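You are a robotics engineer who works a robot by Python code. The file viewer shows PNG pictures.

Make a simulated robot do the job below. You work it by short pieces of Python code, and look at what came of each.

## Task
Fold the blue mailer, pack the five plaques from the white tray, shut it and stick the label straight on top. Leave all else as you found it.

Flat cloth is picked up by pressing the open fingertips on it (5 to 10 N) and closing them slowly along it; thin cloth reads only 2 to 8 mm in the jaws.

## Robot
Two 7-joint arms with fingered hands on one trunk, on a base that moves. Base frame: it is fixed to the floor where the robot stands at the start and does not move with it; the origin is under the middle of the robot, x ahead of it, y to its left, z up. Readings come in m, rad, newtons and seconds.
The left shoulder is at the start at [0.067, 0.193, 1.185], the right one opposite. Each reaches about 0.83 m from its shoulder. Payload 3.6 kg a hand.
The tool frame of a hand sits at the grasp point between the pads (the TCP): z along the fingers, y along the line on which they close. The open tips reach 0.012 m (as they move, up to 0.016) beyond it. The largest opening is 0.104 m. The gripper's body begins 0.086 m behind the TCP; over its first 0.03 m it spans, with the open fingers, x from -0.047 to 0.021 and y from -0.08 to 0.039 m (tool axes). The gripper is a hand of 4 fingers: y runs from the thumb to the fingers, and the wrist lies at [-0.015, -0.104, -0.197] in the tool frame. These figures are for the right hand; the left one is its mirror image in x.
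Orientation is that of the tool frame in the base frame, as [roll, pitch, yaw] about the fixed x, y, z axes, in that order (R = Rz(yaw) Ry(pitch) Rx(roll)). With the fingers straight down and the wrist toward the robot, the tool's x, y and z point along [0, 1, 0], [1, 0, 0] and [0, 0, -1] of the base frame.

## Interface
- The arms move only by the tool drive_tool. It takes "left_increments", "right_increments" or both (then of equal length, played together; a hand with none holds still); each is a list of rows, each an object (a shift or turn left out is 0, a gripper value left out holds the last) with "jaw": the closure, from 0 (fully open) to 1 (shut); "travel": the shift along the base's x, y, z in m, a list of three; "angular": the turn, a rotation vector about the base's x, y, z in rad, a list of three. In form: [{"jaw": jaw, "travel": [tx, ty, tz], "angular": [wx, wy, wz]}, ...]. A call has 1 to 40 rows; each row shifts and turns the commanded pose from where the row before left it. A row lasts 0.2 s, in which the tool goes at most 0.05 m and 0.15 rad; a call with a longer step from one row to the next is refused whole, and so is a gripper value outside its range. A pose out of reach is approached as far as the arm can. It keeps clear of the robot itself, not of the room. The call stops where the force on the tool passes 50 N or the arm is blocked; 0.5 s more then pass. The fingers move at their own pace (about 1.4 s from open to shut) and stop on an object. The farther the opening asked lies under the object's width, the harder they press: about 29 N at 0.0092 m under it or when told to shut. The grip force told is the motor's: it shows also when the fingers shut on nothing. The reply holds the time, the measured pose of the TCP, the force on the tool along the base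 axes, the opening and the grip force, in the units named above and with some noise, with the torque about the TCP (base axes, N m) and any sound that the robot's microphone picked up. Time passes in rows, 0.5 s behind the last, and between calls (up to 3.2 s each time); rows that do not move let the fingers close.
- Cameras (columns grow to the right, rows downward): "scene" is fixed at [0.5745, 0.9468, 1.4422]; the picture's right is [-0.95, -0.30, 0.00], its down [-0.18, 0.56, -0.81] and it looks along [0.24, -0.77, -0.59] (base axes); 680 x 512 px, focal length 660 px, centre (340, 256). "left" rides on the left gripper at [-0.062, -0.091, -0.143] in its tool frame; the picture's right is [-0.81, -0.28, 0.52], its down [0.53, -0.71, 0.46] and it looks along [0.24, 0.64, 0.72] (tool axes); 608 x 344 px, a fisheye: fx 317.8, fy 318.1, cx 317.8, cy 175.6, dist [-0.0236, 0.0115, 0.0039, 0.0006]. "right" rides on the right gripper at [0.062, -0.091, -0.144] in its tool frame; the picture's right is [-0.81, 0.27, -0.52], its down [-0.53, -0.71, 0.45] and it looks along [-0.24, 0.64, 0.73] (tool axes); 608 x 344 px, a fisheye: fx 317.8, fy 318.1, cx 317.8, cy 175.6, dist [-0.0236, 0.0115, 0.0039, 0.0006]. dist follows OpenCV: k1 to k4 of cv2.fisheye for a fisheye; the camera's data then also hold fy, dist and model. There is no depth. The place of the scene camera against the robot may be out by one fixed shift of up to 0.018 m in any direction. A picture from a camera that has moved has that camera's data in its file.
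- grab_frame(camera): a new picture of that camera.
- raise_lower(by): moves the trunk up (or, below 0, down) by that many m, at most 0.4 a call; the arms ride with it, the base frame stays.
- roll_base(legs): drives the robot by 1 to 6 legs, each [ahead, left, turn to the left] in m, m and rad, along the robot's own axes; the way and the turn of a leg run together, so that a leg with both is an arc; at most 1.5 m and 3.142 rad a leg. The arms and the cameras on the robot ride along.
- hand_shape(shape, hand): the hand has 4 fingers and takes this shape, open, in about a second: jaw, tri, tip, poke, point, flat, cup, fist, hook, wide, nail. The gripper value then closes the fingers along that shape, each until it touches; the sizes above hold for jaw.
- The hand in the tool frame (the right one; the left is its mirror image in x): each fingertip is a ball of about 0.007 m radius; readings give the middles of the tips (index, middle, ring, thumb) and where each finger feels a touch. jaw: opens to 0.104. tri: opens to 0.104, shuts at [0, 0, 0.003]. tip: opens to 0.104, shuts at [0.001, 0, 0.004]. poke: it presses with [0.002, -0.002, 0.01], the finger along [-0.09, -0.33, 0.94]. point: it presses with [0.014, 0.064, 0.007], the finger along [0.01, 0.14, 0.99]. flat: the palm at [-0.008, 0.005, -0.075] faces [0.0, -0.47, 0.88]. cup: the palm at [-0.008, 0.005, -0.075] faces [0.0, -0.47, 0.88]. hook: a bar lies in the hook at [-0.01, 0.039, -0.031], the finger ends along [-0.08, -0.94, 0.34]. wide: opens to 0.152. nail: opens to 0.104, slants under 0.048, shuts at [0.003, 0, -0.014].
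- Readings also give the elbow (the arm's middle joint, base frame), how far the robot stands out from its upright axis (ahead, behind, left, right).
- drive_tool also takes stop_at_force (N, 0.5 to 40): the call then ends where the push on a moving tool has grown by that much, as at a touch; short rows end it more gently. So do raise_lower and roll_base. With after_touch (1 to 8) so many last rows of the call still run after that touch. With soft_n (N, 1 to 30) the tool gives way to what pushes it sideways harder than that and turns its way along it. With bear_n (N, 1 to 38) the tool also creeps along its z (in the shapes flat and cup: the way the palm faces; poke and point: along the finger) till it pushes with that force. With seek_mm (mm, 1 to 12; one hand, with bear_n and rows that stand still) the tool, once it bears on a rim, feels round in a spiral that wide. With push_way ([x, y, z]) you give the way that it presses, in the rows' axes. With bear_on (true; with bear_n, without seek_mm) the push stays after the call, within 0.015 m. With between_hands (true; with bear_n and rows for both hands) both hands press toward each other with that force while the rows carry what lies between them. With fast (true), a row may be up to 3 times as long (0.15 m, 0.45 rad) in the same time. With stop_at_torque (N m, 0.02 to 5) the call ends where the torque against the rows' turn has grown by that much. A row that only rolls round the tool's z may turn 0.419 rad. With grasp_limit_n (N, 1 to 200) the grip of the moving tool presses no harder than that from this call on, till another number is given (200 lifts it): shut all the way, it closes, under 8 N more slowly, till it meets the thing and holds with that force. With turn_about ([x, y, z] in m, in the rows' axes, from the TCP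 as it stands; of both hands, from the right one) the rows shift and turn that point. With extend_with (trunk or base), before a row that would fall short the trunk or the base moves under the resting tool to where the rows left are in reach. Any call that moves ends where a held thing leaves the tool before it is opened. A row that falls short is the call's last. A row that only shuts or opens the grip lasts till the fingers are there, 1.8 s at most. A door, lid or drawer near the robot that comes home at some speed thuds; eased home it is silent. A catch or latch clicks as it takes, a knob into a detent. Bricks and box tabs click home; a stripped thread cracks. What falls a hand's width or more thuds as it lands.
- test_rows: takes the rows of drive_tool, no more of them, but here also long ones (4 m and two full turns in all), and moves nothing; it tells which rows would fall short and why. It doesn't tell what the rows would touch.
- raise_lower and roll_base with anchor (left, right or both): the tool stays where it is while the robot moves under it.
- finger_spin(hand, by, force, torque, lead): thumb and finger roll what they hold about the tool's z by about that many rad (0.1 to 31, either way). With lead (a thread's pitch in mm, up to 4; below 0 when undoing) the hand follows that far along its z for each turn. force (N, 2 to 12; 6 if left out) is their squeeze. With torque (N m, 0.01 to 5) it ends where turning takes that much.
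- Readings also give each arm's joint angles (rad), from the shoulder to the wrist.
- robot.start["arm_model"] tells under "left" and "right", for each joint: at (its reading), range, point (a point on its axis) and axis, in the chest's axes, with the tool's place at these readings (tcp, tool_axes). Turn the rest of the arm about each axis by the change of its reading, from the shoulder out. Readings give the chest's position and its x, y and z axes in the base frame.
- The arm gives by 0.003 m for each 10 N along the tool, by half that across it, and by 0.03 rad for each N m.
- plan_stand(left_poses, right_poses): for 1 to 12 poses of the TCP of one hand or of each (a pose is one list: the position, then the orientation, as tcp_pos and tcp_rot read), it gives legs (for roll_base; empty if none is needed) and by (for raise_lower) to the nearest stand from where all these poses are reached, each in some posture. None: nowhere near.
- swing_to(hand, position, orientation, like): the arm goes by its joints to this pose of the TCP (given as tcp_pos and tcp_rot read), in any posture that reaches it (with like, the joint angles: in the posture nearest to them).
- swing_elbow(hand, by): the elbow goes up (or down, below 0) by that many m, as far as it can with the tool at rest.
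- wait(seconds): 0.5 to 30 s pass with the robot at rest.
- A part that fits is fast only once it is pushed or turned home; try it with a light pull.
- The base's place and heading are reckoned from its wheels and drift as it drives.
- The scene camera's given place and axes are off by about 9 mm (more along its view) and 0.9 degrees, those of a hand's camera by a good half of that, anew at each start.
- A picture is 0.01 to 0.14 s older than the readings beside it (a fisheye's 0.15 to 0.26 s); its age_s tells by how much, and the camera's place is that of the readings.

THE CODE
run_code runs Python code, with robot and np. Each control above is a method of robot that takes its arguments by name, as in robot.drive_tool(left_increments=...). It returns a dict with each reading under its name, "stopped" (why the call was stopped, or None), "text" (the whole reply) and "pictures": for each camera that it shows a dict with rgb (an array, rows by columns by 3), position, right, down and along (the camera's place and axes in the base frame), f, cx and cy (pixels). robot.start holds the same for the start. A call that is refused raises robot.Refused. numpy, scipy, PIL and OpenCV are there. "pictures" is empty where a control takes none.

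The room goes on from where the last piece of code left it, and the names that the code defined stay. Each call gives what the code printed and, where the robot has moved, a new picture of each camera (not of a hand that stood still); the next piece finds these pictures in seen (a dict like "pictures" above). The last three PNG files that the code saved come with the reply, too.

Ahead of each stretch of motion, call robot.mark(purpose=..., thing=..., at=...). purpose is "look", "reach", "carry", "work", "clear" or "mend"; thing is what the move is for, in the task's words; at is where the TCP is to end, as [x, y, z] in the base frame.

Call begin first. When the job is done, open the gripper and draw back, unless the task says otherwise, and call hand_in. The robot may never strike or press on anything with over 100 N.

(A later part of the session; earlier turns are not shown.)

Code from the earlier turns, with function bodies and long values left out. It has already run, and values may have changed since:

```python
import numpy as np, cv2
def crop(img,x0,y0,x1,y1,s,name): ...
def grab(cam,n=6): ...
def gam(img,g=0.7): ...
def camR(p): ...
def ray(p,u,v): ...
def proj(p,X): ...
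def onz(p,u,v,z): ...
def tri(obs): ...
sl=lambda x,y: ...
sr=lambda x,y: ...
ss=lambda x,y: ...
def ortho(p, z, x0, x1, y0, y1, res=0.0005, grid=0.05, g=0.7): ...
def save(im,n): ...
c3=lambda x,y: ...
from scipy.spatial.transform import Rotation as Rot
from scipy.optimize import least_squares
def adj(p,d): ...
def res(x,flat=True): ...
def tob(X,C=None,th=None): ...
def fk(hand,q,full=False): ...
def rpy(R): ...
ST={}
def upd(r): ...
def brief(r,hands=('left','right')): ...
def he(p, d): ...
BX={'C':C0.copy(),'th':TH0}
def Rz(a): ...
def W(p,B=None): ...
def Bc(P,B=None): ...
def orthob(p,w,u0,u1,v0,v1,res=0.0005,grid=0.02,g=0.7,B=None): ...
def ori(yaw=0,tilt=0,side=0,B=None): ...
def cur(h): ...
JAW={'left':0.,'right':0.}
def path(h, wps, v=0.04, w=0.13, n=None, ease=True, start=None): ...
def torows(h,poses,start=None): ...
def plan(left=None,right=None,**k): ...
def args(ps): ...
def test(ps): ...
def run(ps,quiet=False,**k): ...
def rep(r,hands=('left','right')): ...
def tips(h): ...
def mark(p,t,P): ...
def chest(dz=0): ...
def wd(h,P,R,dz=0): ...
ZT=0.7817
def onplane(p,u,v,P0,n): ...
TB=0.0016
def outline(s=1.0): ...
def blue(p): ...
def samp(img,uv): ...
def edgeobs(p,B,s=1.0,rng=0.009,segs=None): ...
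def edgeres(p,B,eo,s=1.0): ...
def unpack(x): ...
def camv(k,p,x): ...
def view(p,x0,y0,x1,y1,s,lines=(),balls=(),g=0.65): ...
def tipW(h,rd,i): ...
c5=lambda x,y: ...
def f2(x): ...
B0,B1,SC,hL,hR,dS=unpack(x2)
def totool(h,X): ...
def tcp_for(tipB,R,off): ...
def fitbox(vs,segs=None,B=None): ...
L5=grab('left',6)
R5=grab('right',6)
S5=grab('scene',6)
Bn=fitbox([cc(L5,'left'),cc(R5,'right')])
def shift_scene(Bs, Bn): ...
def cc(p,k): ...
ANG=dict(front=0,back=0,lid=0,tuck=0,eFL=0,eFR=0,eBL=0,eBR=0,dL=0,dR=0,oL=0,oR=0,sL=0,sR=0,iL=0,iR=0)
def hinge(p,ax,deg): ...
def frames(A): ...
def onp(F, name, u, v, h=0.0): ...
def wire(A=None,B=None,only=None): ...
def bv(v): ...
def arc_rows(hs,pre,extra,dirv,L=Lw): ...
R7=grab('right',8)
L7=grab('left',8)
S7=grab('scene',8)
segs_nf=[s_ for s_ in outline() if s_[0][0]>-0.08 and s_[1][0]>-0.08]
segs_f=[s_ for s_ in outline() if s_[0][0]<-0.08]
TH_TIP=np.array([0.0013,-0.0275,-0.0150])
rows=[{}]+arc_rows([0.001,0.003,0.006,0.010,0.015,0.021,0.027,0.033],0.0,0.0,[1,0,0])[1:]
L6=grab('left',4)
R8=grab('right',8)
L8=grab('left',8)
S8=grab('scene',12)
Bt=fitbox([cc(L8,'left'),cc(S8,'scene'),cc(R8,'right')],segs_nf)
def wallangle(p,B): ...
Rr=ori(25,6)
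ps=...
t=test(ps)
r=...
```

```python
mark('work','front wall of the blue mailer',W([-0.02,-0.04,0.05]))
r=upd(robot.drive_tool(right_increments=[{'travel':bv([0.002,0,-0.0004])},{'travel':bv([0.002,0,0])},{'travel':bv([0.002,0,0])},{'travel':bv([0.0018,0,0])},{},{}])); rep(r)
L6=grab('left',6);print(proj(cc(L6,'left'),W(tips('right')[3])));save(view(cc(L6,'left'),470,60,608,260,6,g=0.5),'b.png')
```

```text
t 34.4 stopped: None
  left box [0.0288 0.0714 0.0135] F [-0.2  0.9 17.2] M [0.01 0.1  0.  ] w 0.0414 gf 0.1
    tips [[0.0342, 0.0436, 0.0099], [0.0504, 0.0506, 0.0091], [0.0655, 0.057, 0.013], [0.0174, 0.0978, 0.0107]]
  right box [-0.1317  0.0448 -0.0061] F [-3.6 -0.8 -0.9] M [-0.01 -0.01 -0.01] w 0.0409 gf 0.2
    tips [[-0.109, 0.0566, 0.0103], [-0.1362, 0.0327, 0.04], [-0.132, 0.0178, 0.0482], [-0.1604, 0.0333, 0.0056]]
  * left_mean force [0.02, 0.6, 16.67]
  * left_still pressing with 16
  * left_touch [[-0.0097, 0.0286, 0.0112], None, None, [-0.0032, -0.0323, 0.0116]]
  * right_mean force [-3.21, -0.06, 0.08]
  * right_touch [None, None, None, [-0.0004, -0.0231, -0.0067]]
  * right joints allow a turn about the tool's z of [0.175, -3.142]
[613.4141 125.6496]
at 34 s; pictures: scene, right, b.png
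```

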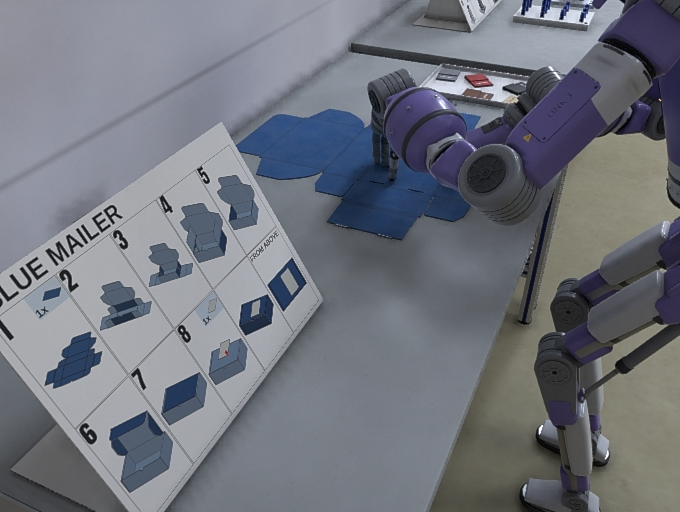

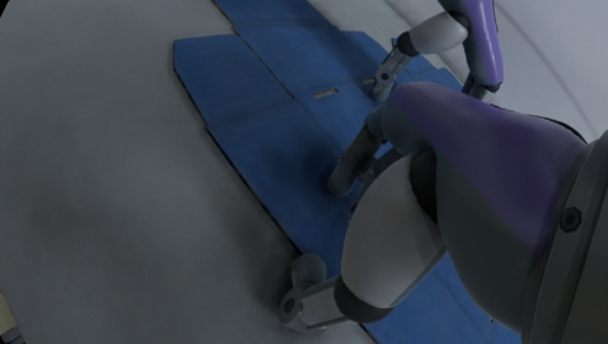

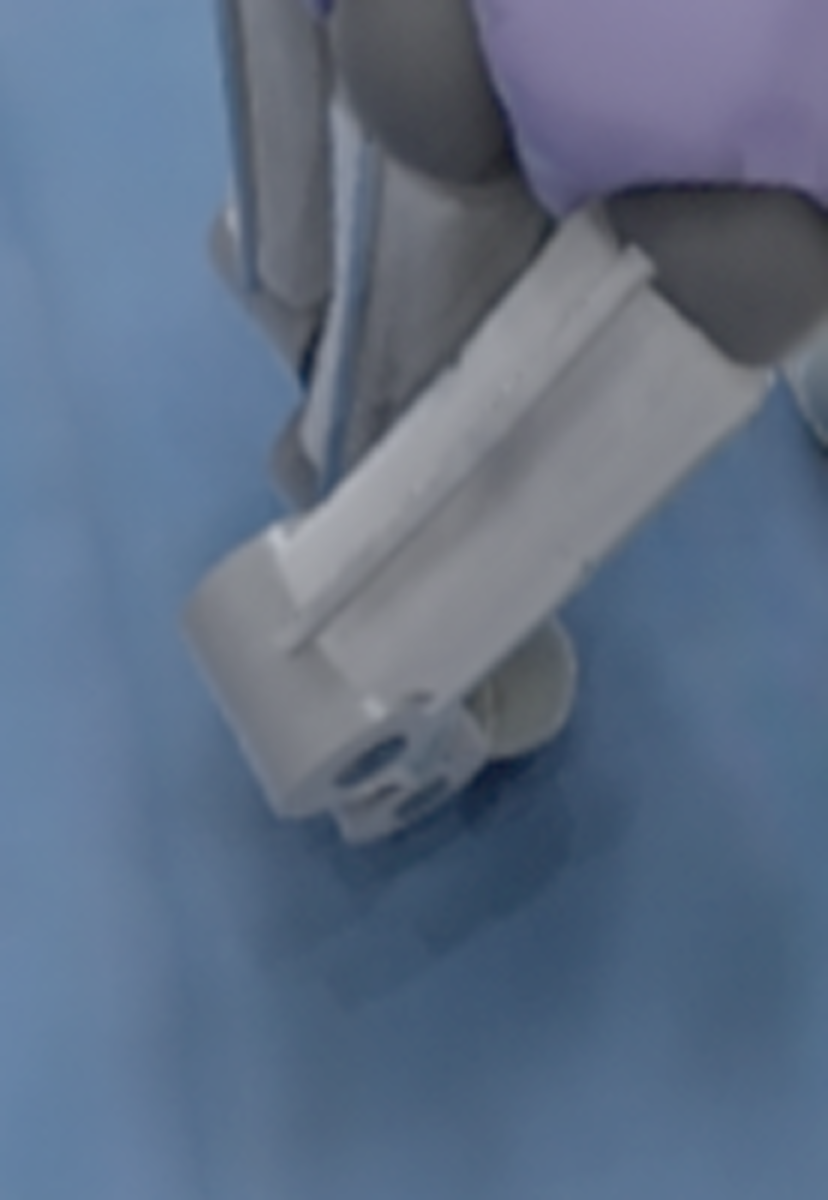

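```python
R9a=grab('right',3)
r=upd(robot.drive_tool(right_increments=arc_rows([0.001,0.0035,0.007],0.0015,0.0005,[1,0,0])+[{},{}])); rep(r)
R9=grab('right',4);S9=grab('scene',6)
save(np.hstack([view(cc(R9a,'right'),150,0,350,344,3,g=0.5),view(cc(R9,'right'),150,0,350,344,3,g=0.5)]),'a.png')
save(np.hstack([view(S8,400,170,480,235,8),view(S9,400,170,480,235,8)]),'b.png')
```

```text
t 36.1 stopped: None
  left box [0.0302 0.072  0.0125] F [ 0.4  1.7 12.7] M [-0.17  0.   -0.01] w 0.0432 gf 0.1
    tips [[0.0364, 0.0442, 0.0093], [0.0519, 0.0511, 0.0083], [0.067, 0.0576, 0.0121], [0.0182, 0.0982, 0.0107]]
  right box [-0.1299  0.042   0.0003] F [-5.5 -3.  -0.6] M [ 0.03 -0.04 -0.01] w 0.0417 gf 0.1
    tips [[-0.1072, 0.0538, 0.0167], [-0.1343, 0.0299, 0.0464], [-0.1301, 0.015, 0.0546], [-0.1575, 0.0335, 0.0135]]
  * left_mean force [0.36, 0.88, 15.77]
  * left_still pressing with 16
  * left_touch [[-0.0101, 0.0295, 0.0126], None, None, [-0.0039, -0.0325, 0.0109]]
  * right_mean force [-6.24, -0.78, -1.08]
  * right_touch [None, None, None, [0.0006, -0.0223, -0.0076]]
  * right joints allow a turn about the tool's z of [0.349, -3.142]
at 36 s; pictures: scene, right, a.png, b.png
```

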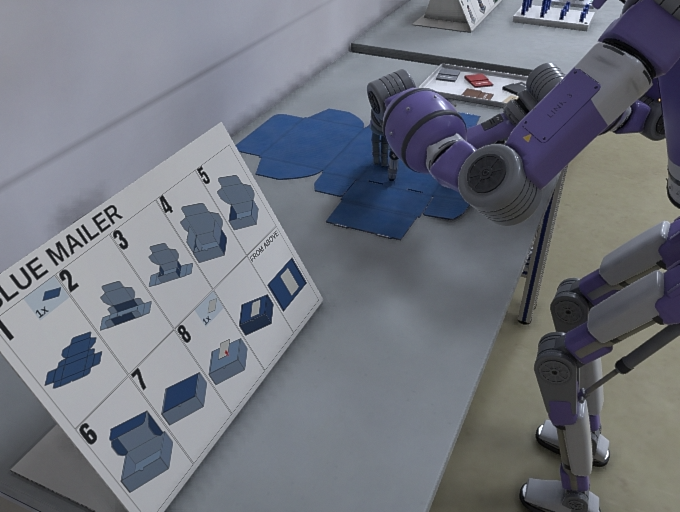

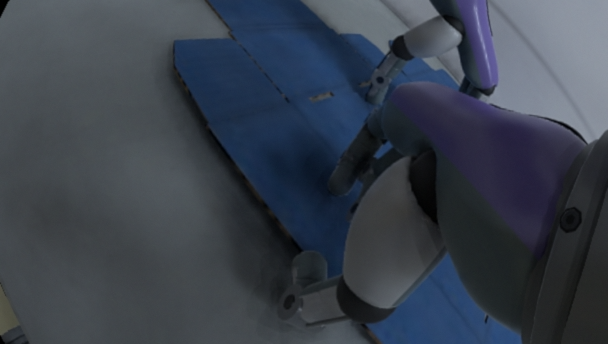

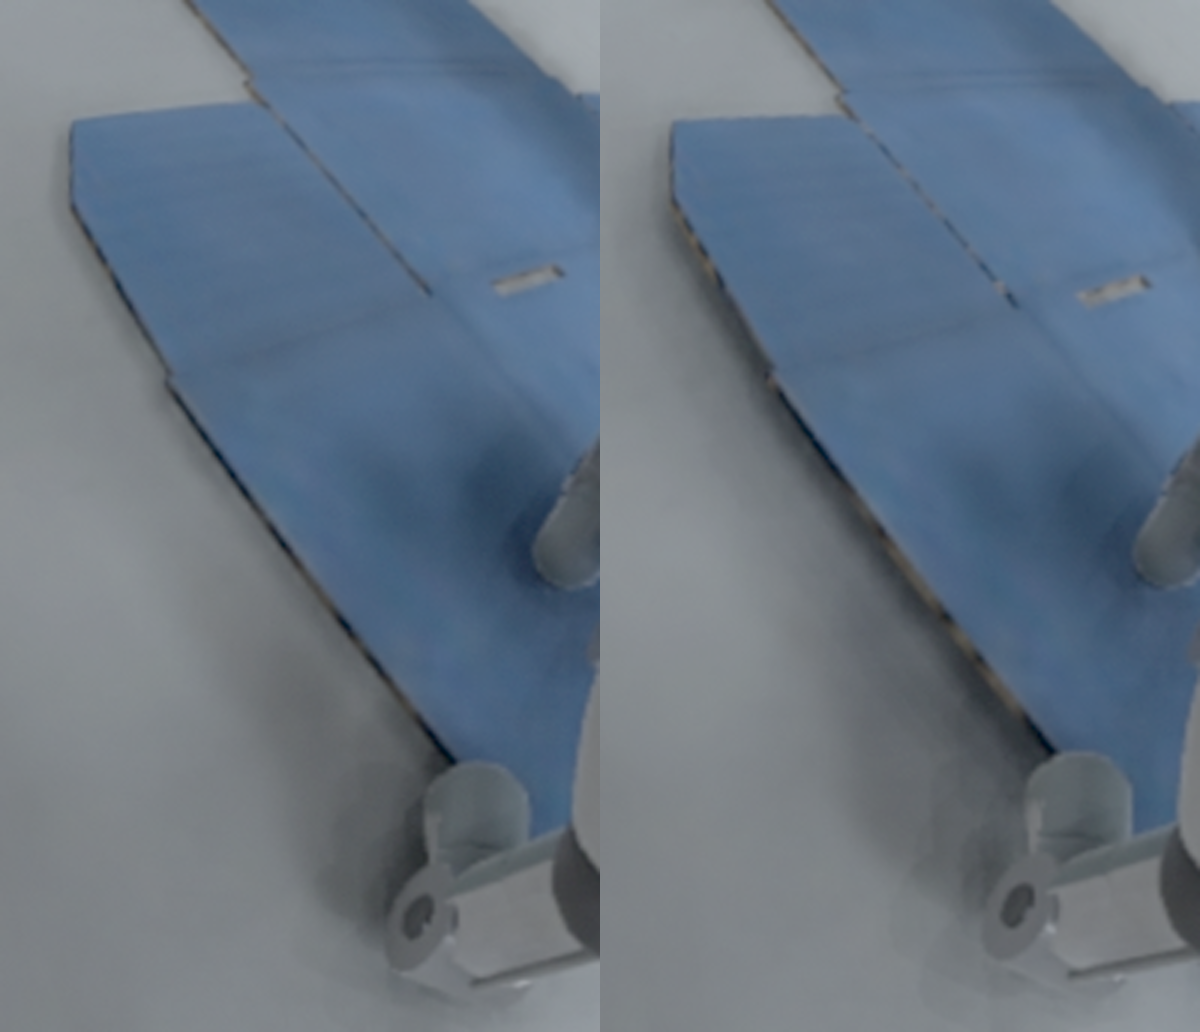

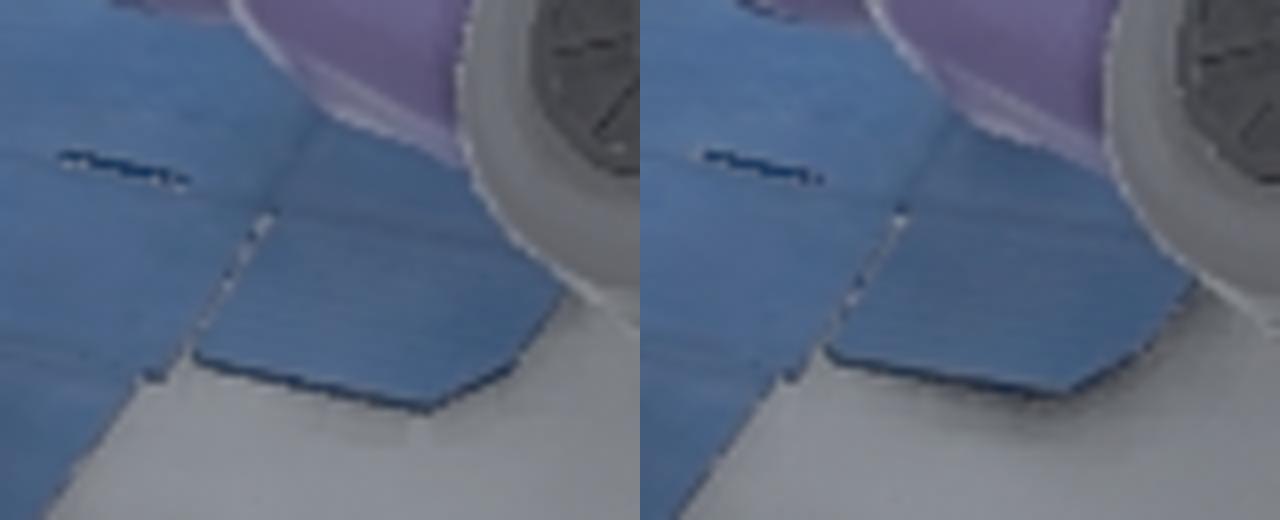

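```python
def arc2(th0,ths,r0,r1,dirv):
    rows=[];dirv=np.array(dirv,float);up=np.array([0,0,1.])
    f=lambda t,r:-dirv*r*np.cos(np.radians(t))+up*r*np.sin(np.radians(t))
    p0=f(th0,r0)
    for t in ths:
        p=f(t,r0+(r1-r0)*(t-th0)/(ths[-1]-th0)); rows.append({'travel':bv(p-p0)});p0=p
    return rows
r=upd(robot.drive_tool(right_increments=arc2(5.4,[8,13,19,26,33,40,47,54,60,64],0.0748,0.0762,[1,0,0])+[{},{}])); rep(r)
```

```text
t 38.6 stopped: None
  left box [0.0282 0.0712 0.013 ] F [ 2.4  0.8 17.1] M [ 0.06  0.14 -0.02] w 0.0407 gf 0.1
    tips [[0.0344, 0.0434, 0.0098], [0.0499, 0.0504, 0.0087], [0.065, 0.0569, 0.0125], [0.0166, 0.0976, 0.0101]]
  right box [-0.0877  0.0438  0.0617] F [-0.1  0.2 -0.3] M [-0.    0.03  0.  ] w 0.0405 gf 0.0
    tips [[-0.065, 0.0556, 0.0781], [-0.0921, 0.0317, 0.1078], [-0.088, 0.0168, 0.116], [-0.1138, 0.034, 0.0744]]
  * left_mean force [1.17, 0.17, 17.73]
  * left_still pressing with 16
  * left_touch [[-0.0107, 0.0294, 0.0115], None, None, [-0.0047, -0.0321, 0.0125]]
  * right_mean force [0.09, 0.67, 0.07]
  * right joints allow a turn about the tool's z of [1.047, -4.363]
at 39 s; pictures: scene, right
```

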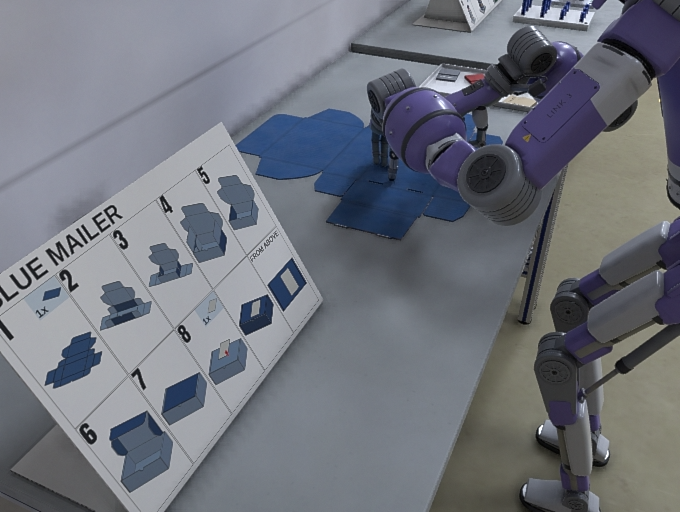

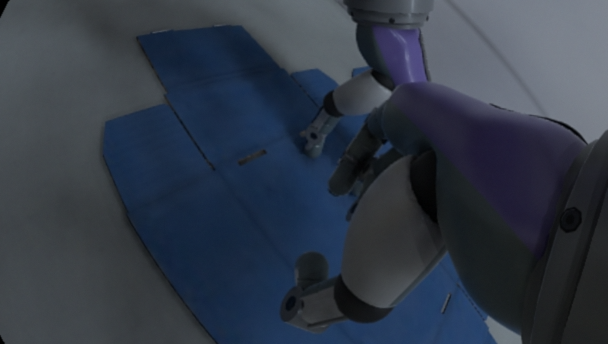

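```python
R8=grab('right',8);L8=grab('left',8);S10=grab('scene',12)
Bt=fitbox([cc(L8,'left'),cc(S10,'scene'),cc(R8,'right')],segs_nf)
print([wallangle(cc(p,k),Bt) for p,k in((R8,'right'),(L8,'left'),(S10,'scene'))])
save(np.hstack([view(S8,400,170,480,235,8),view(S10,400,170,480,235,8)]),'b.png')
save(view(cc(R8,'right'),80,0,400,344,3,wire(B=Bt),g=0.5),'a.png')
```

```text
[23, 63, 29] 0.59 shift [0.0008 0.0033] -0.65
[(16, array([1.27]), np.float64(1.03)), (4, array([-0.48]), np.float64(1.52)), (9, array([0.94]), np.float64(0.94))]
at 39 s; pictures: b.png, a.png
```

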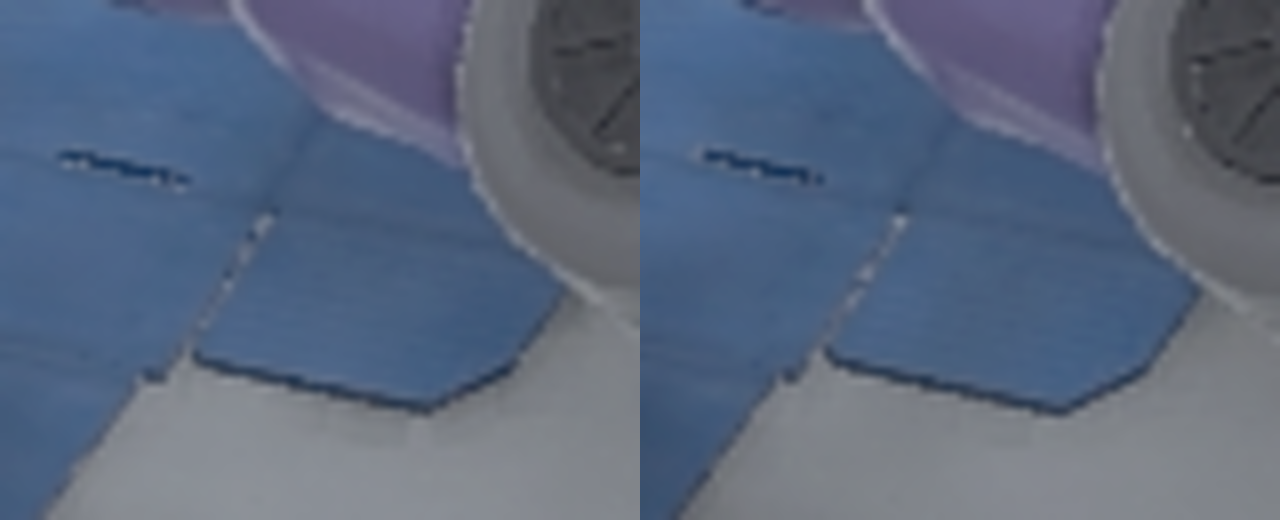

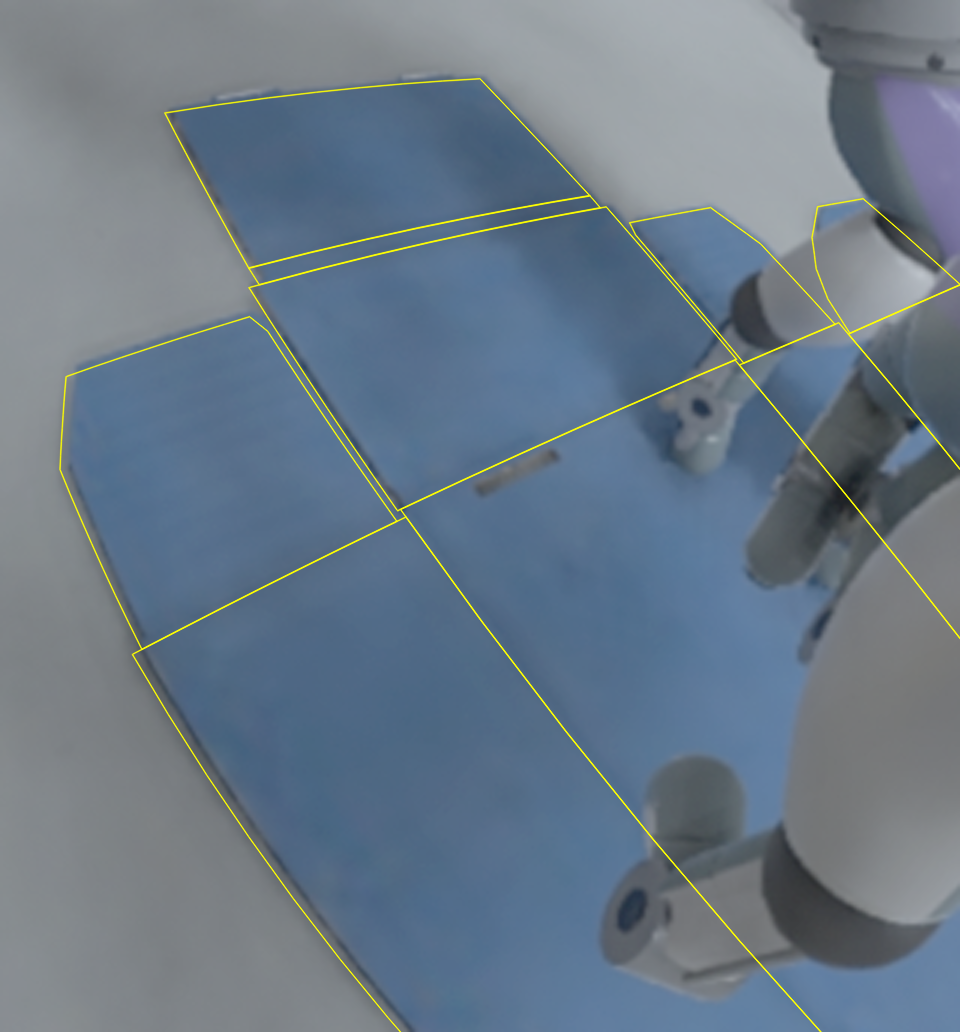

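```python
BX.update(fitbox([cc(L8,'left'),cc(R8,'right')],None))
Rr=ori(22,6)
mark('mend','front wall of the blue mailer',tcp_for([-0.160,0.040,0.006],Rr,TH_TIP))
r=upd(robot.drive_tool(left_increments=[{}]*2,bear_n=24,bear_on=True))
ps=plan(right=[(tcp_for([-0.158,0.038,0.030],Rr,TH_TIP),Rr,None),(tcp_for([-0.166,0.040,0.0085],Rr,TH_TIP),Rr,None)],v=0.025)
run(ps,quiet=True)
r=upd(robot.drive_tool(right_increments=[{'travel':[0,0,-0.0008]}]*7,stop_at_force=1.5)); rep(r,['right'])
mark('work','front wall of the blue mailer',W([-0.10,0.05,0.06]))
d=-0.1603-tips('right')[3][0]
print('to contact',d)
r=upd(robot.drive_tool(right_increments=[{'travel':bv([d/2,0,-0.0004])},{'travel':bv([d/2,0,0])}]+[{'travel':bv([0.002,0,0])}]*3+[{},{}])); rep(r)
```

```text
[27, 45] 0.58 shift [0.0012 0.0042] -0.81
t 42.8 stopped: stopped in row 6 (right hand): the force on the tool changed by as much as was asked; the commanded pose now lies on the row's line, as far along as the tool got
  right box [-0.1369  0.0507 -0.0059] F [ 0.6 -0.5  0.6] M [-0.01 -0.02 -0.04] w 0.0405 gf 0.1
    tips [[-0.1136, 0.0609, 0.0107], [-0.1422, 0.0384, 0.04], [-0.1389, 0.0232, 0.0481], [-0.1636, 0.0423, 0.0066]]
  * left_still pressing with 24
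  * left_touch [[-0.0103, 0.0283, 0.0119], [0.0067, 0.0262, 0.0124], None, [-0.0038, -0.0334, 0.0123]]
  * right joints allow a turn about the tool's z of [0.349, -2.967]
  * stopped in row 6 (right hand) the force on the tool changed by as much as was asked; the commanded pose now lies on the row's line, as far along as the tool got
to contact 0.003330647370377221
t 44.4 stopped: None
  left box [0.0258 0.0681 0.0129] F [ 0.6  1.6 24.8] M [ 0.43  0.29 -0.01] w 0.0426 gf 0.3
    tips [[0.0324, 0.0392, 0.0096], [0.0479, 0.0472, 0.0093], [0.0627, 0.0543, 0.0124], [0.0127, 0.0952, 0.0095]]
  right box [-0.1301  0.0506 -0.0051] F [-5.7 -0.2  3.1] M [-0.06  0.07 -0.04] w 0.041 gf 0.1
    tips [[-0.1068, 0.0608, 0.0114], [-0.1352, 0.0383, 0.0409], [-0.1319, 0.0231, 0.0489], [-0.1589, 0.0409, 0.0073]]
  * left_mean force [0.08, 1.11, 22.73]
  * left_still pressing with 24
  * left_touch [[-0.0095, 0.0299, 0.0118], [0.0075, 0.0267, 0.0122], None, [-0.0038, -0.0313, 0.0122]]
  * right_mean force [-5.23, 0.55, 4.15]
  * right_touch [None, None, None, [-0.0013, -0.0274, -0.007]]
  * right joints allow a turn about the tool's z of [0.524, -2.967]
at 44 s; pictures: scene, right
```

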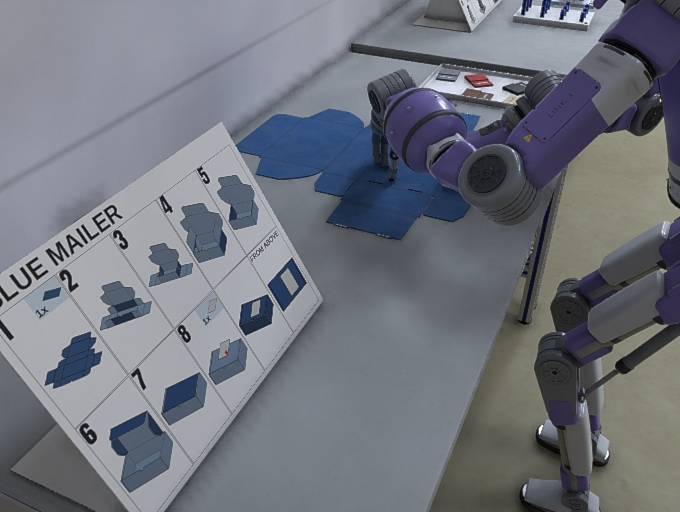

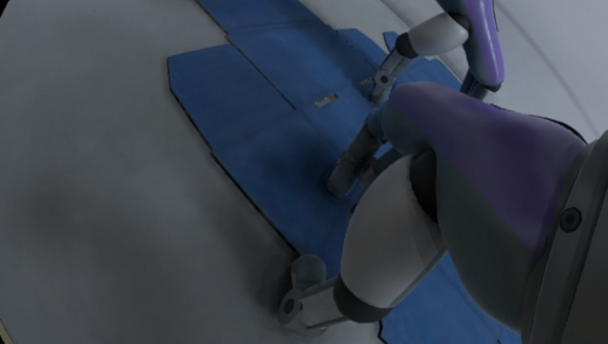

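```python
def stage(rows,h='right',dirv=(1,0,0),hinge_=(-0.0771,0,0.001)):
    r=upd(robot.drive_tool(**{h+'_increments':rows+[{},{}]}))
    F=Rz(BX['th']).T@np.array(r[h+'_mean force']); t=tips(h)[3]; dv=np.array(dirv,float)
    nail=t+dv*0.004-[0,0,0.006]-np.array(hinge_); th=np.arctan2(nail[2],-nail@dv)
    ax=-dv*np.cos(th)+np.array([0,0,1])*np.sin(th); tg=dv*np.sin(th)+np.array([0,0,1])*np.cos(th)
    print('t',r['time_s'],'tip',t,'ang %.1f'%np.degrees(th),'r %.4f'%np.hypot(nail[2],nail@dv),'F',F.round(2),'axial %.2f tang %.2f'%(F@ax,-F@tg),r.get(h+'_touch'),r[h+'_gripper_width'],r['stopped'])
    return F@ax,-F@tg
N,T=stage([{'travel':bv([0.0015,0,0.0008])},{'travel':bv([0.001,0,0.0012])},{'travel':bv([0.0003,0,0.0025])},{'travel':bv([0.0003,0,0.0035])}])
if N>5:
    N,T=stage(arc2(5,[8,11,14],0.073,0.0725,[1,0,0]))
R9=grab('right',3);save(view(cc(R9,'right'),150,0,400,344,3,g=0.5),'a.png')
```

```text
t 45.9 tip [-0.1587  0.0422  0.0137] ang 4.9 r 0.0779 F [-10.54  -1.83  -1.13] axial 10.40 tang 2.03 [None, None, None, [-0.001, -0.0235, -0.0057]] 0.0415 None
t 47.2 tip [-0.1505  0.0432  0.025 ] ang 14.5 r 0.0717 F [-0.15  0.18  0.32] axial 0.23 tang -0.27 None 0.0389 None
at 47 s; pictures: scene, right, a.png
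```

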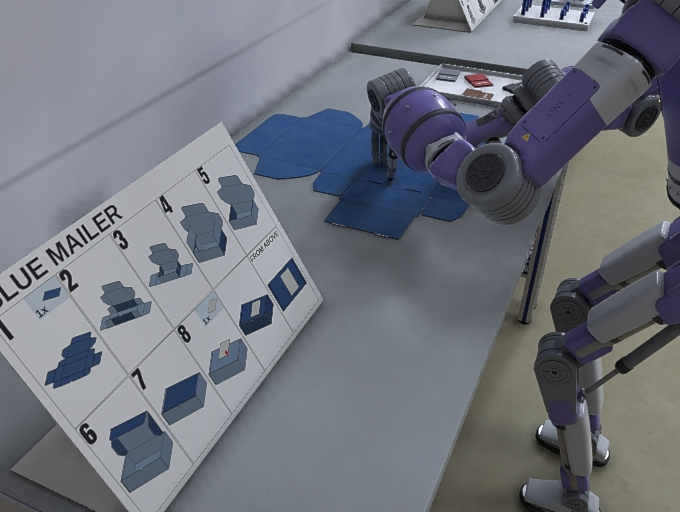

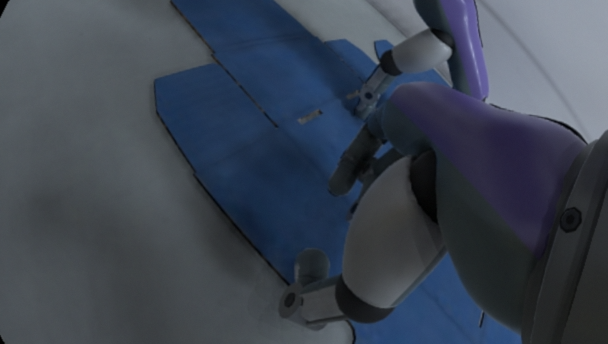

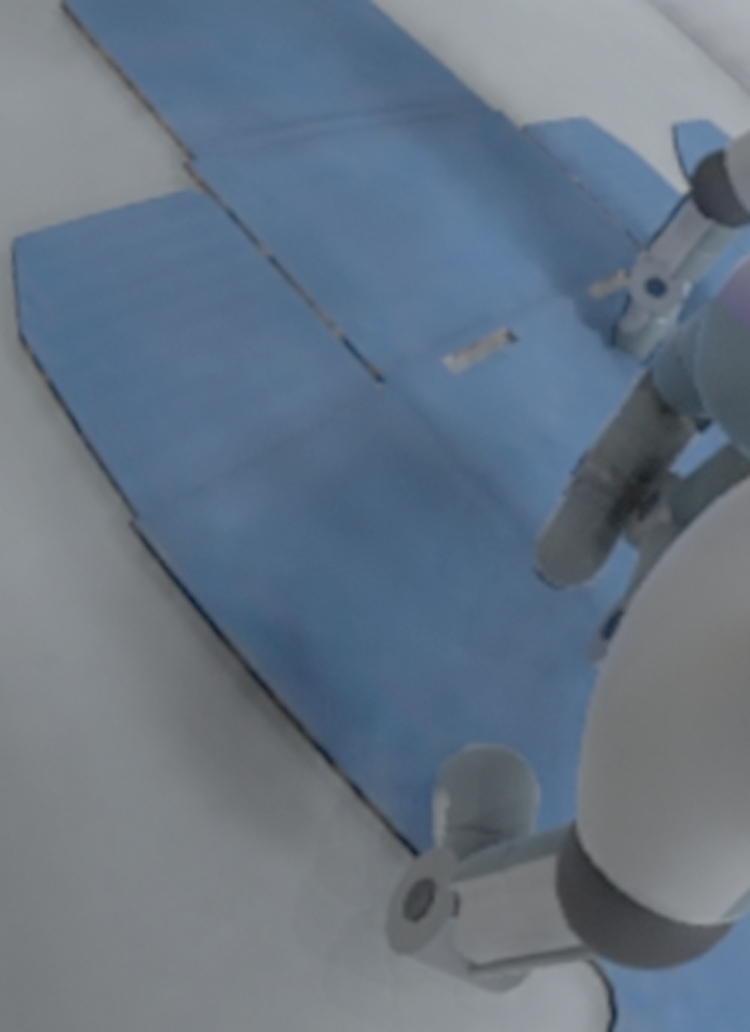

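```python
R8=grab('right',6);L8=grab('left',6);S10=grab('scene',8)
BX.update(fitbox([cc(L8,'left'),cc(R8,'right')],None))
fitbox([cc(S10,'scene')])
save(orthob(cc(R5,'right'),0.0,-0.34,-0.12,-0.15,0.35,0.0005),'a.png')
save(orthob(cc(S10,'scene'),0.0,-0.34,-0.12,-0.3,0.5,0.0007),'b.png')
print(np.degrees(BX['th']),Bc([*ST['robot x, y, heading'][:2],ZT]),np.degrees(ST['robot x, y, heading'][2]))
```

```text
[18, 39] 0.87 shift [0.0031 0.    ] -0.08
[79] 0.19 shift [-0.0008 -0.0037] 0.57
-6.779201029107995 [-0.4625  0.0071  0.    ] -7.276563998161455
at 47 s; pictures: a.png, b.png
```

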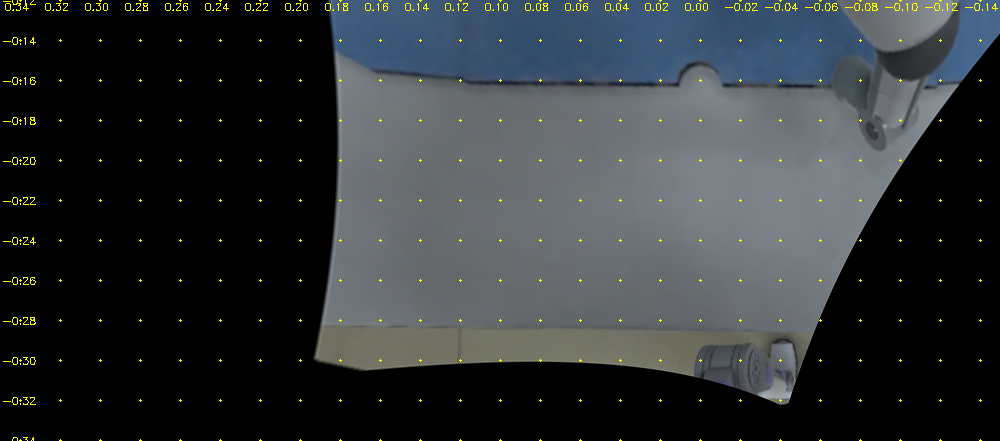

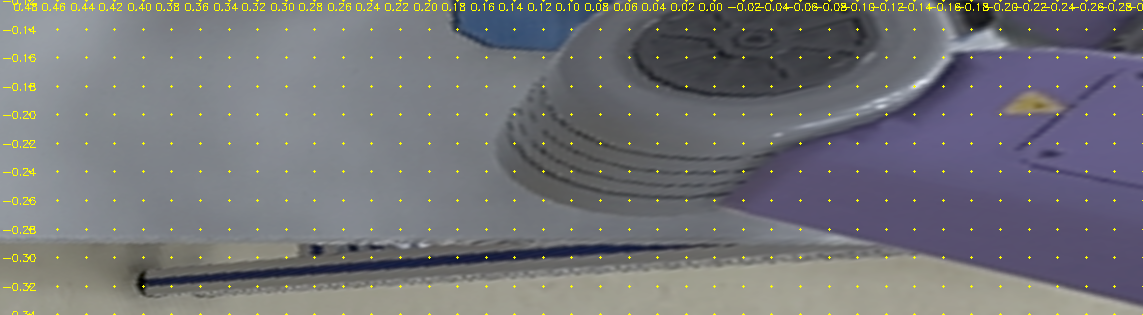

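```python
TEDGE=W([-0.287,0,0]); 
mark('mend','blue mailer',W([0.025,0.052,0.013]))
Rr=ori(48,25)
ps=plan(left=[(W([0.026,0.064,0.019]),ori(-65,-1),0.45),(W([0.025,0.052,0.0165]),ori(-65,-2.5),0.0)],
        right=[(tcp_for([-0.168,-0.0,0.035],ori(35,15),TH_TIP),ori(35,15),None),(tcp_for([-0.178,-0.080,0.030],Rr,TH_TIP),Rr,None)],n=7)
print([round(wd('right',p[0],p[1]),3) for p in ps['right']])
t=test(ps)
if 'every row' in t:
    run(ps)
    r=upd(robot.drive_tool(left_increments=[{}]*4,bear_n=7,bear_on=True)); rep(r,['left']); print(ST['left_fingertips'])
```

```text
[np.float64(0.308), np.float64(0.292), np.float64(0.278), np.float64(0.27), np.float64(0.267), np.float64(0.27), np.float64(0.274)]
{'left': 7, 'right': 7} every row is in reach
left fingertips at the last pose, as now bent (base frame): [[0.82, -0.253, 0.78], [0.836, -0.248, 0.78], [0.852, -0.243, 0.784], [0.809, -0.197, 0.783]]
right fingertips at the last pose, as now bent (base frame): [[0.641, -0.302, 0.834], [0.616, -0.337, 0.851], [0.622, -0.353, 0.857], [0.603, -0.333, 0.812]]
t 49.2 stopped: None
  left box [0.022  0.0525 0.0085] F [-1.3  3.5  9.2] M [-0.59 -0.22  0.  ] w 0.0949 gf 0.1
    tips [[0.0412, -0.0034, 0.0054], [0.0642, -0.0116, 0.007], [0.0728, 0.0114, 0.0071], [-0.003, 0.1059, 0.009]]
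  right box [-0.1574 -0.0573  0.0291] F [0.4 0.2 0. ] M [-0.02 -0.03  0.  ] w 0.0409 gf 0.0
    tips [[-0.1456, -0.0429, 0.0532], [-0.1667, -0.0813, 0.0694], [-0.1588, -0.0955, 0.0762], [-0.1795, -0.0805, 0.0304]]
  * left_touch [[-0.0072, 0.062, 0.0076], None, None, None]
  * left joints allow a turn about the tool's z of [2.793, -2.443]
  * right joints allow a turn about the tool's z of [0.873, -1.047]
t 50.5 stopped: None
  left box [0.0226 0.0493 0.013 ] F [ 1.3 -3.4 10.6] M [-0.58 -0.37 -0.05] w 0.0959 gf 0.1
    tips [[0.0424, -0.0068, 0.0083], [0.056, 0.0029, 0.0083], [0.0732, 0.0079, 0.0119], [-0.0021, 0.1029, 0.0132]]
  * left_mean force [0.81, -3.02, 10.4]
  * left_still pressing with 7
  * left_touch [None, [0.0091, 0.0593, 0.0114], None, None]
  * right_mean force [0.05, 0.05, -0.1]
  * left joints allow a turn about the tool's z of [2.793, -2.443]
[[-0.0058, 0.0593, 0.0038], [0.0106, 0.0562, 0.0038], [0.0283, 0.0589, 0.0002], [0.0003, -0.059, 0.0007]]
at 51 s; pictures: scene, right, left
```

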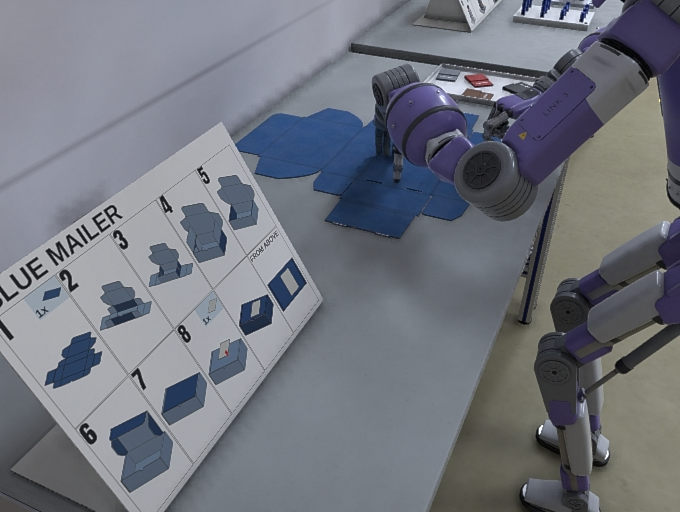

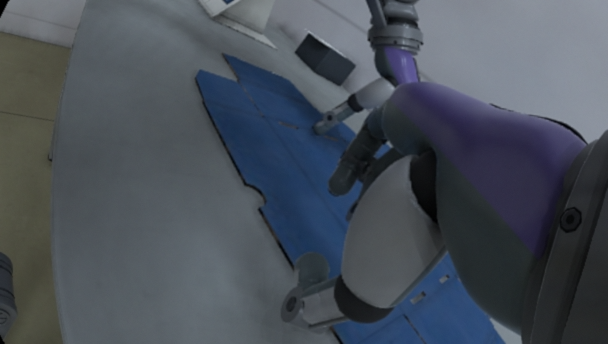

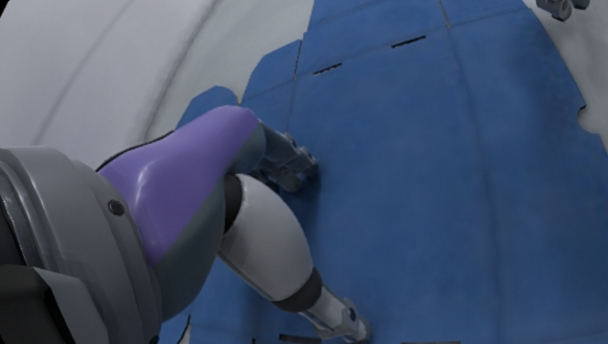

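```python
def fitbox2(vs,segs=None,rngs=(0.02,0.012,0.007),B=None):
    B=dict(B or BX)
    for rng in rngs:
        eos=[edgeobs(p,B,SC,rng,segs) for p in vs]
        f=lambda x:np.concatenate([edgeres(p,{'C':x[:2],'th':x[2]},eo,SC) for p,eo in zip(vs,eos)])
        so=least_squares(f,np.r_[B['C'],B['th']],loss='soft_l1'); B={'C':so.x[:2].copy(),'th':float(so.x[2])}
    print([len(e) for e in eos],f(so.x).std().round(2),'shift',Bc([*B['C'],ZT])[:2],np.degrees(B['th']-BX['th']).round(2))
    return B
S11=grab('scene',4);L11=grab('left',3)
B11=fitbox2([cc(S11,'scene')]); fitbox2([cc(L11,'left')],B=B11)
mark('work','blue mailer',W([-0.215,0.05,0.013]))
r=upd(robot.roll_base(legs=[[-0.03,0,0]])); rep(r,['left'])
S12=grab('scene',4)
B12=fitbox2([cc(S12,'scene')],rngs=(0.035,0.02,0.012,0.007),B=B11)
```

```text
[88] 0.18 shift [-0.0003 -0.0063] 0.72
[26] 0.37 shift [ 0.0023 -0.0008] 0.09
t 54.5 stopped: None
  left box [-0.0087  0.052   0.0145] F [-3.5  0.5  7.9] M [-0.37 -0.24 -0.12] w 0.0965 gf 0.1
    tips [[0.0113, -0.004, 0.0093], [0.0243, 0.0044, 0.0086], [0.042, 0.0108, 0.0128], [-0.0335, 0.1056, 0.0153]]
  * left_touch [None, [0.0102, 0.0593, 0.0123], None, None]
[93] 0.31 shift [-0.0002 -0.0064] 0.77
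at 55 s; pictures: scene, right, left
```

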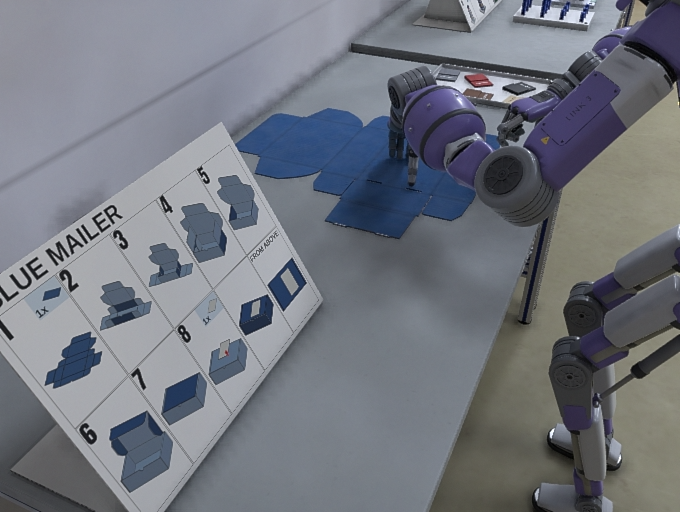

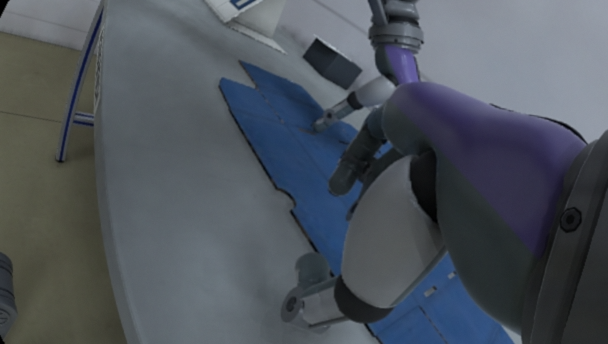

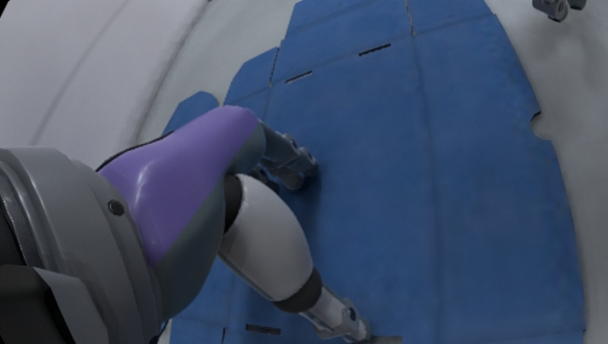

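```python
def cmdpose(h):
    P,R=cur(h); F=np.array(ST.get(h+'_mean force') if ST.get('_fresh') else ST[h+'_force'])
    if np.linalg.norm(F)<2: return P,R
    Ft=R.T@F; return P-R@(Ft*np.array([0.00015,0.00015,0.0003])),R
def upd(r):
    for k in list(ST):
        if k.endswith('mean force') or k.endswith('_touch'): ST.pop(k)
    for k,v in r.items():
        if k not in('pictures','text'): ST[k]=v
    ST['_fresh']='left_mean force' in r
    return r
def torows(h,poses,start=None):
    P,R=start or cmdpose(h); rows=[]; j0=JAW[h]
    for Q,S,j in poses:
        row={'travel':[float(a) for a in Q-P],'angular':[float(a) for a in Rot.from_matrix(S@R.T).as_rotvec()]}
        if j is not None and abs(j-j0)>1e-6: row['jaw']=float(np.clip(j,0,1)); j0=j
        rows.append(row);P,R=Q,S
    return rows
ST['_fresh']=False
mark('mend','blue mailer',W([0.02,0.10,0.0]))
run(plan(left=[(W([0.0,0.075,0.026]),ori(-72,-3),None)],v=0.015),quiet=True)
r=upd(robot.hand_shape(shape='flat',hand='left')); JAW['left']=0.; rep(r,['left']); print(ST['left_fingertips'])
```

```text
t 56.7 stopped: None
  left box [0.0015 0.0753 0.0263] F [ 0.7 -0.2 -0.1] M [ 0.   -0.02  0.01] w 0.0958 gf 0.0
    tips [[0.0206, -0.019, 0.0424], [0.0436, -0.0191, 0.0357], [0.0621, -0.0063, 0.0418], [-0.0276, 0.0085, 0.0689]]
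[[-0.0109, 0.0945, -0.0215], [0.011, 0.1021, -0.0152], [0.0325, 0.0953, -0.021], [-0.0483, 0.0521, -0.0455]]
at 57 s; pictures: scene, left
```

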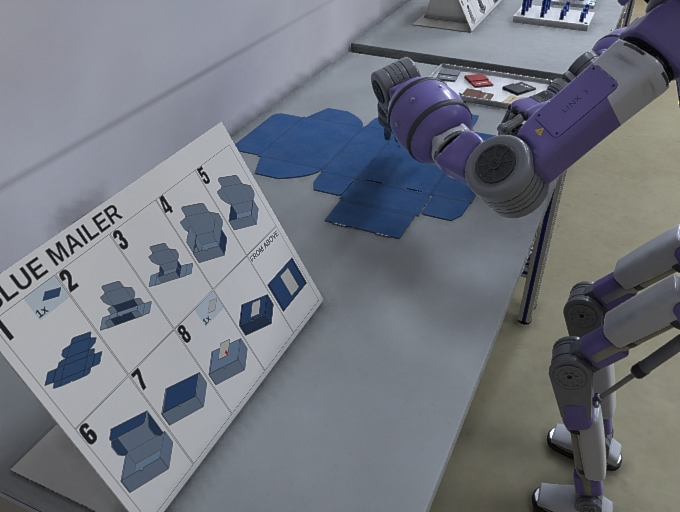

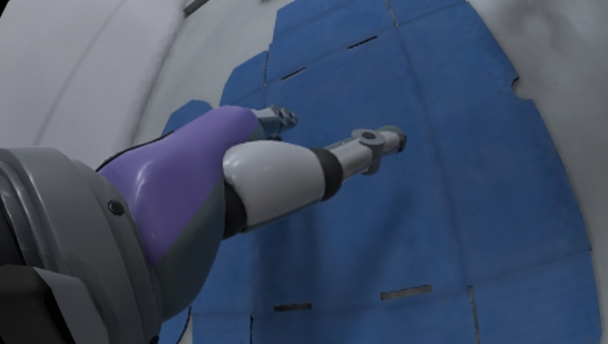

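```python
Rl=ori(-72,0,-16); MID=np.array([0.011,0.1021,-0.0152])
Pl=tcp_for([0.052,-0.004,0.013],Rl,MID)
ps=plan(left=[(Pl,Rl,None)],v=0.02)
t=test(ps)
if 'every row' in t:
    run(ps,quiet=True)
    r=upd(robot.drive_tool(left_increments=[{'travel':[0,0,-0.002]}]*2+[{}]*3,bear_n=7,push_way=[0,0,-1],bear_on=True)); rep(r,['left']); print(ST['left_fingertips'])
```

```text
{'left': 4} every row is in reach
left fingertips at the last pose, as now bent (base frame): [[0.819, -0.28, 0.809], [0.84, -0.284, 0.797], [0.86, -0.273, 0.797], [0.784, -0.245, 0.841]]
t 59.3 stopped: None
  left box [ 0.0071  0.0893 -0.0105] F [-0.6  1.1  3.9] M [-0.38 -0.28  0.04] w 0.0001 gf 0.1
    tips [[0.0318, -0.0031, 0.0182], [0.0538, -0.0078, 0.0082], [0.0732, 0.0073, 0.0069], [-0.0018, 0.0289, 0.0468]]
  * left_mean force [-0.2, 1.16, 2.82]
  * left_still pressing with 7
  * left_touch [None, [0.012, 0.1072, -0.0141], [0.0329, 0.0981, -0.0201], None]
  * right_mean force [-0.09, -0.54, 0.14]
  * left joints allow a turn about the tool's z of [0.873, -2.269]
[[-0.0117, 0.0961, -0.0246], [0.0098, 0.107, -0.0199], [0.0324, 0.0986, -0.0251], [-0.041, 0.0559, -0.0469]]
at 59 s; pictures: scene, left
```

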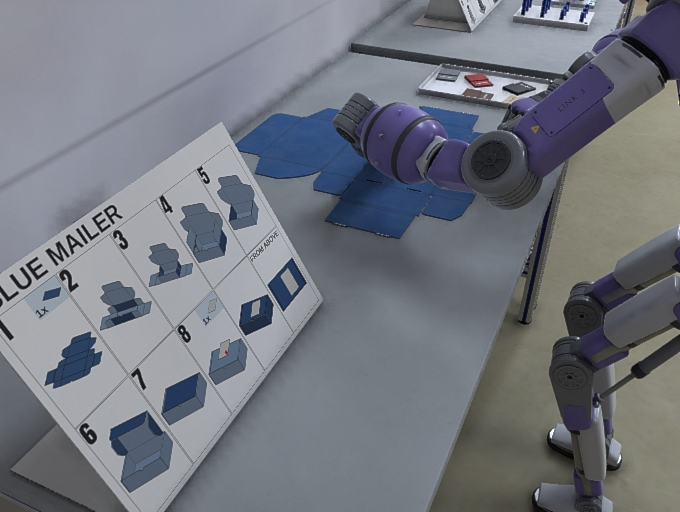

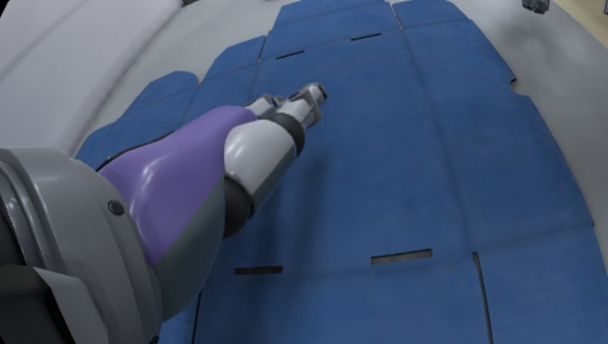

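```python
mark('work','blue mailer',W([-0.233,0.089,-0.012]))
r=upd(robot.drive_tool(left_increments=[{}]+[{'travel':bv([-0.005,0,0])}]*4,bear_n=7,push_way=[0,0,-1],bear_on=True)); rep(r,['left'])
S13=grab('scene',4)
Bg={'C':B12['C']+Rz(BX['th'])[:2,:2]@[-0.015,0],'th':B12['th']}
B13=fitbox2([cc(S13,'scene')],rngs=(0.025,0.012,0.007),B=Bg)
moved=-(Bc([*B13['C'],ZT])[0]-Bc([*B12['C'],ZT])[0]); print(moved)
```

```text
t 60.8 stopped: None
  left box [-0.0134  0.0878 -0.0136] F [ 2.3 -1.   5.5] M [-0.46 -0.3   0.16] w 0.0001 gf 0.1
    tips [[0.0118, -0.0043, 0.0158], [0.0347, -0.0084, 0.0054], [0.0536, 0.0064, 0.0055], [-0.0222, 0.0277, 0.044]]
  * left_still pressing with 7
  * left_touch [None, [0.0119, 0.1074, -0.0151], [0.0344, 0.0988, -0.0209], None]
  * left joints allow a turn about the tool's z of [1.047, -2.094]
[97] 0.17 shift [-0.0034 -0.0067] 0.79
0.003152093851232371
at 61 s; pictures: scene, left
```

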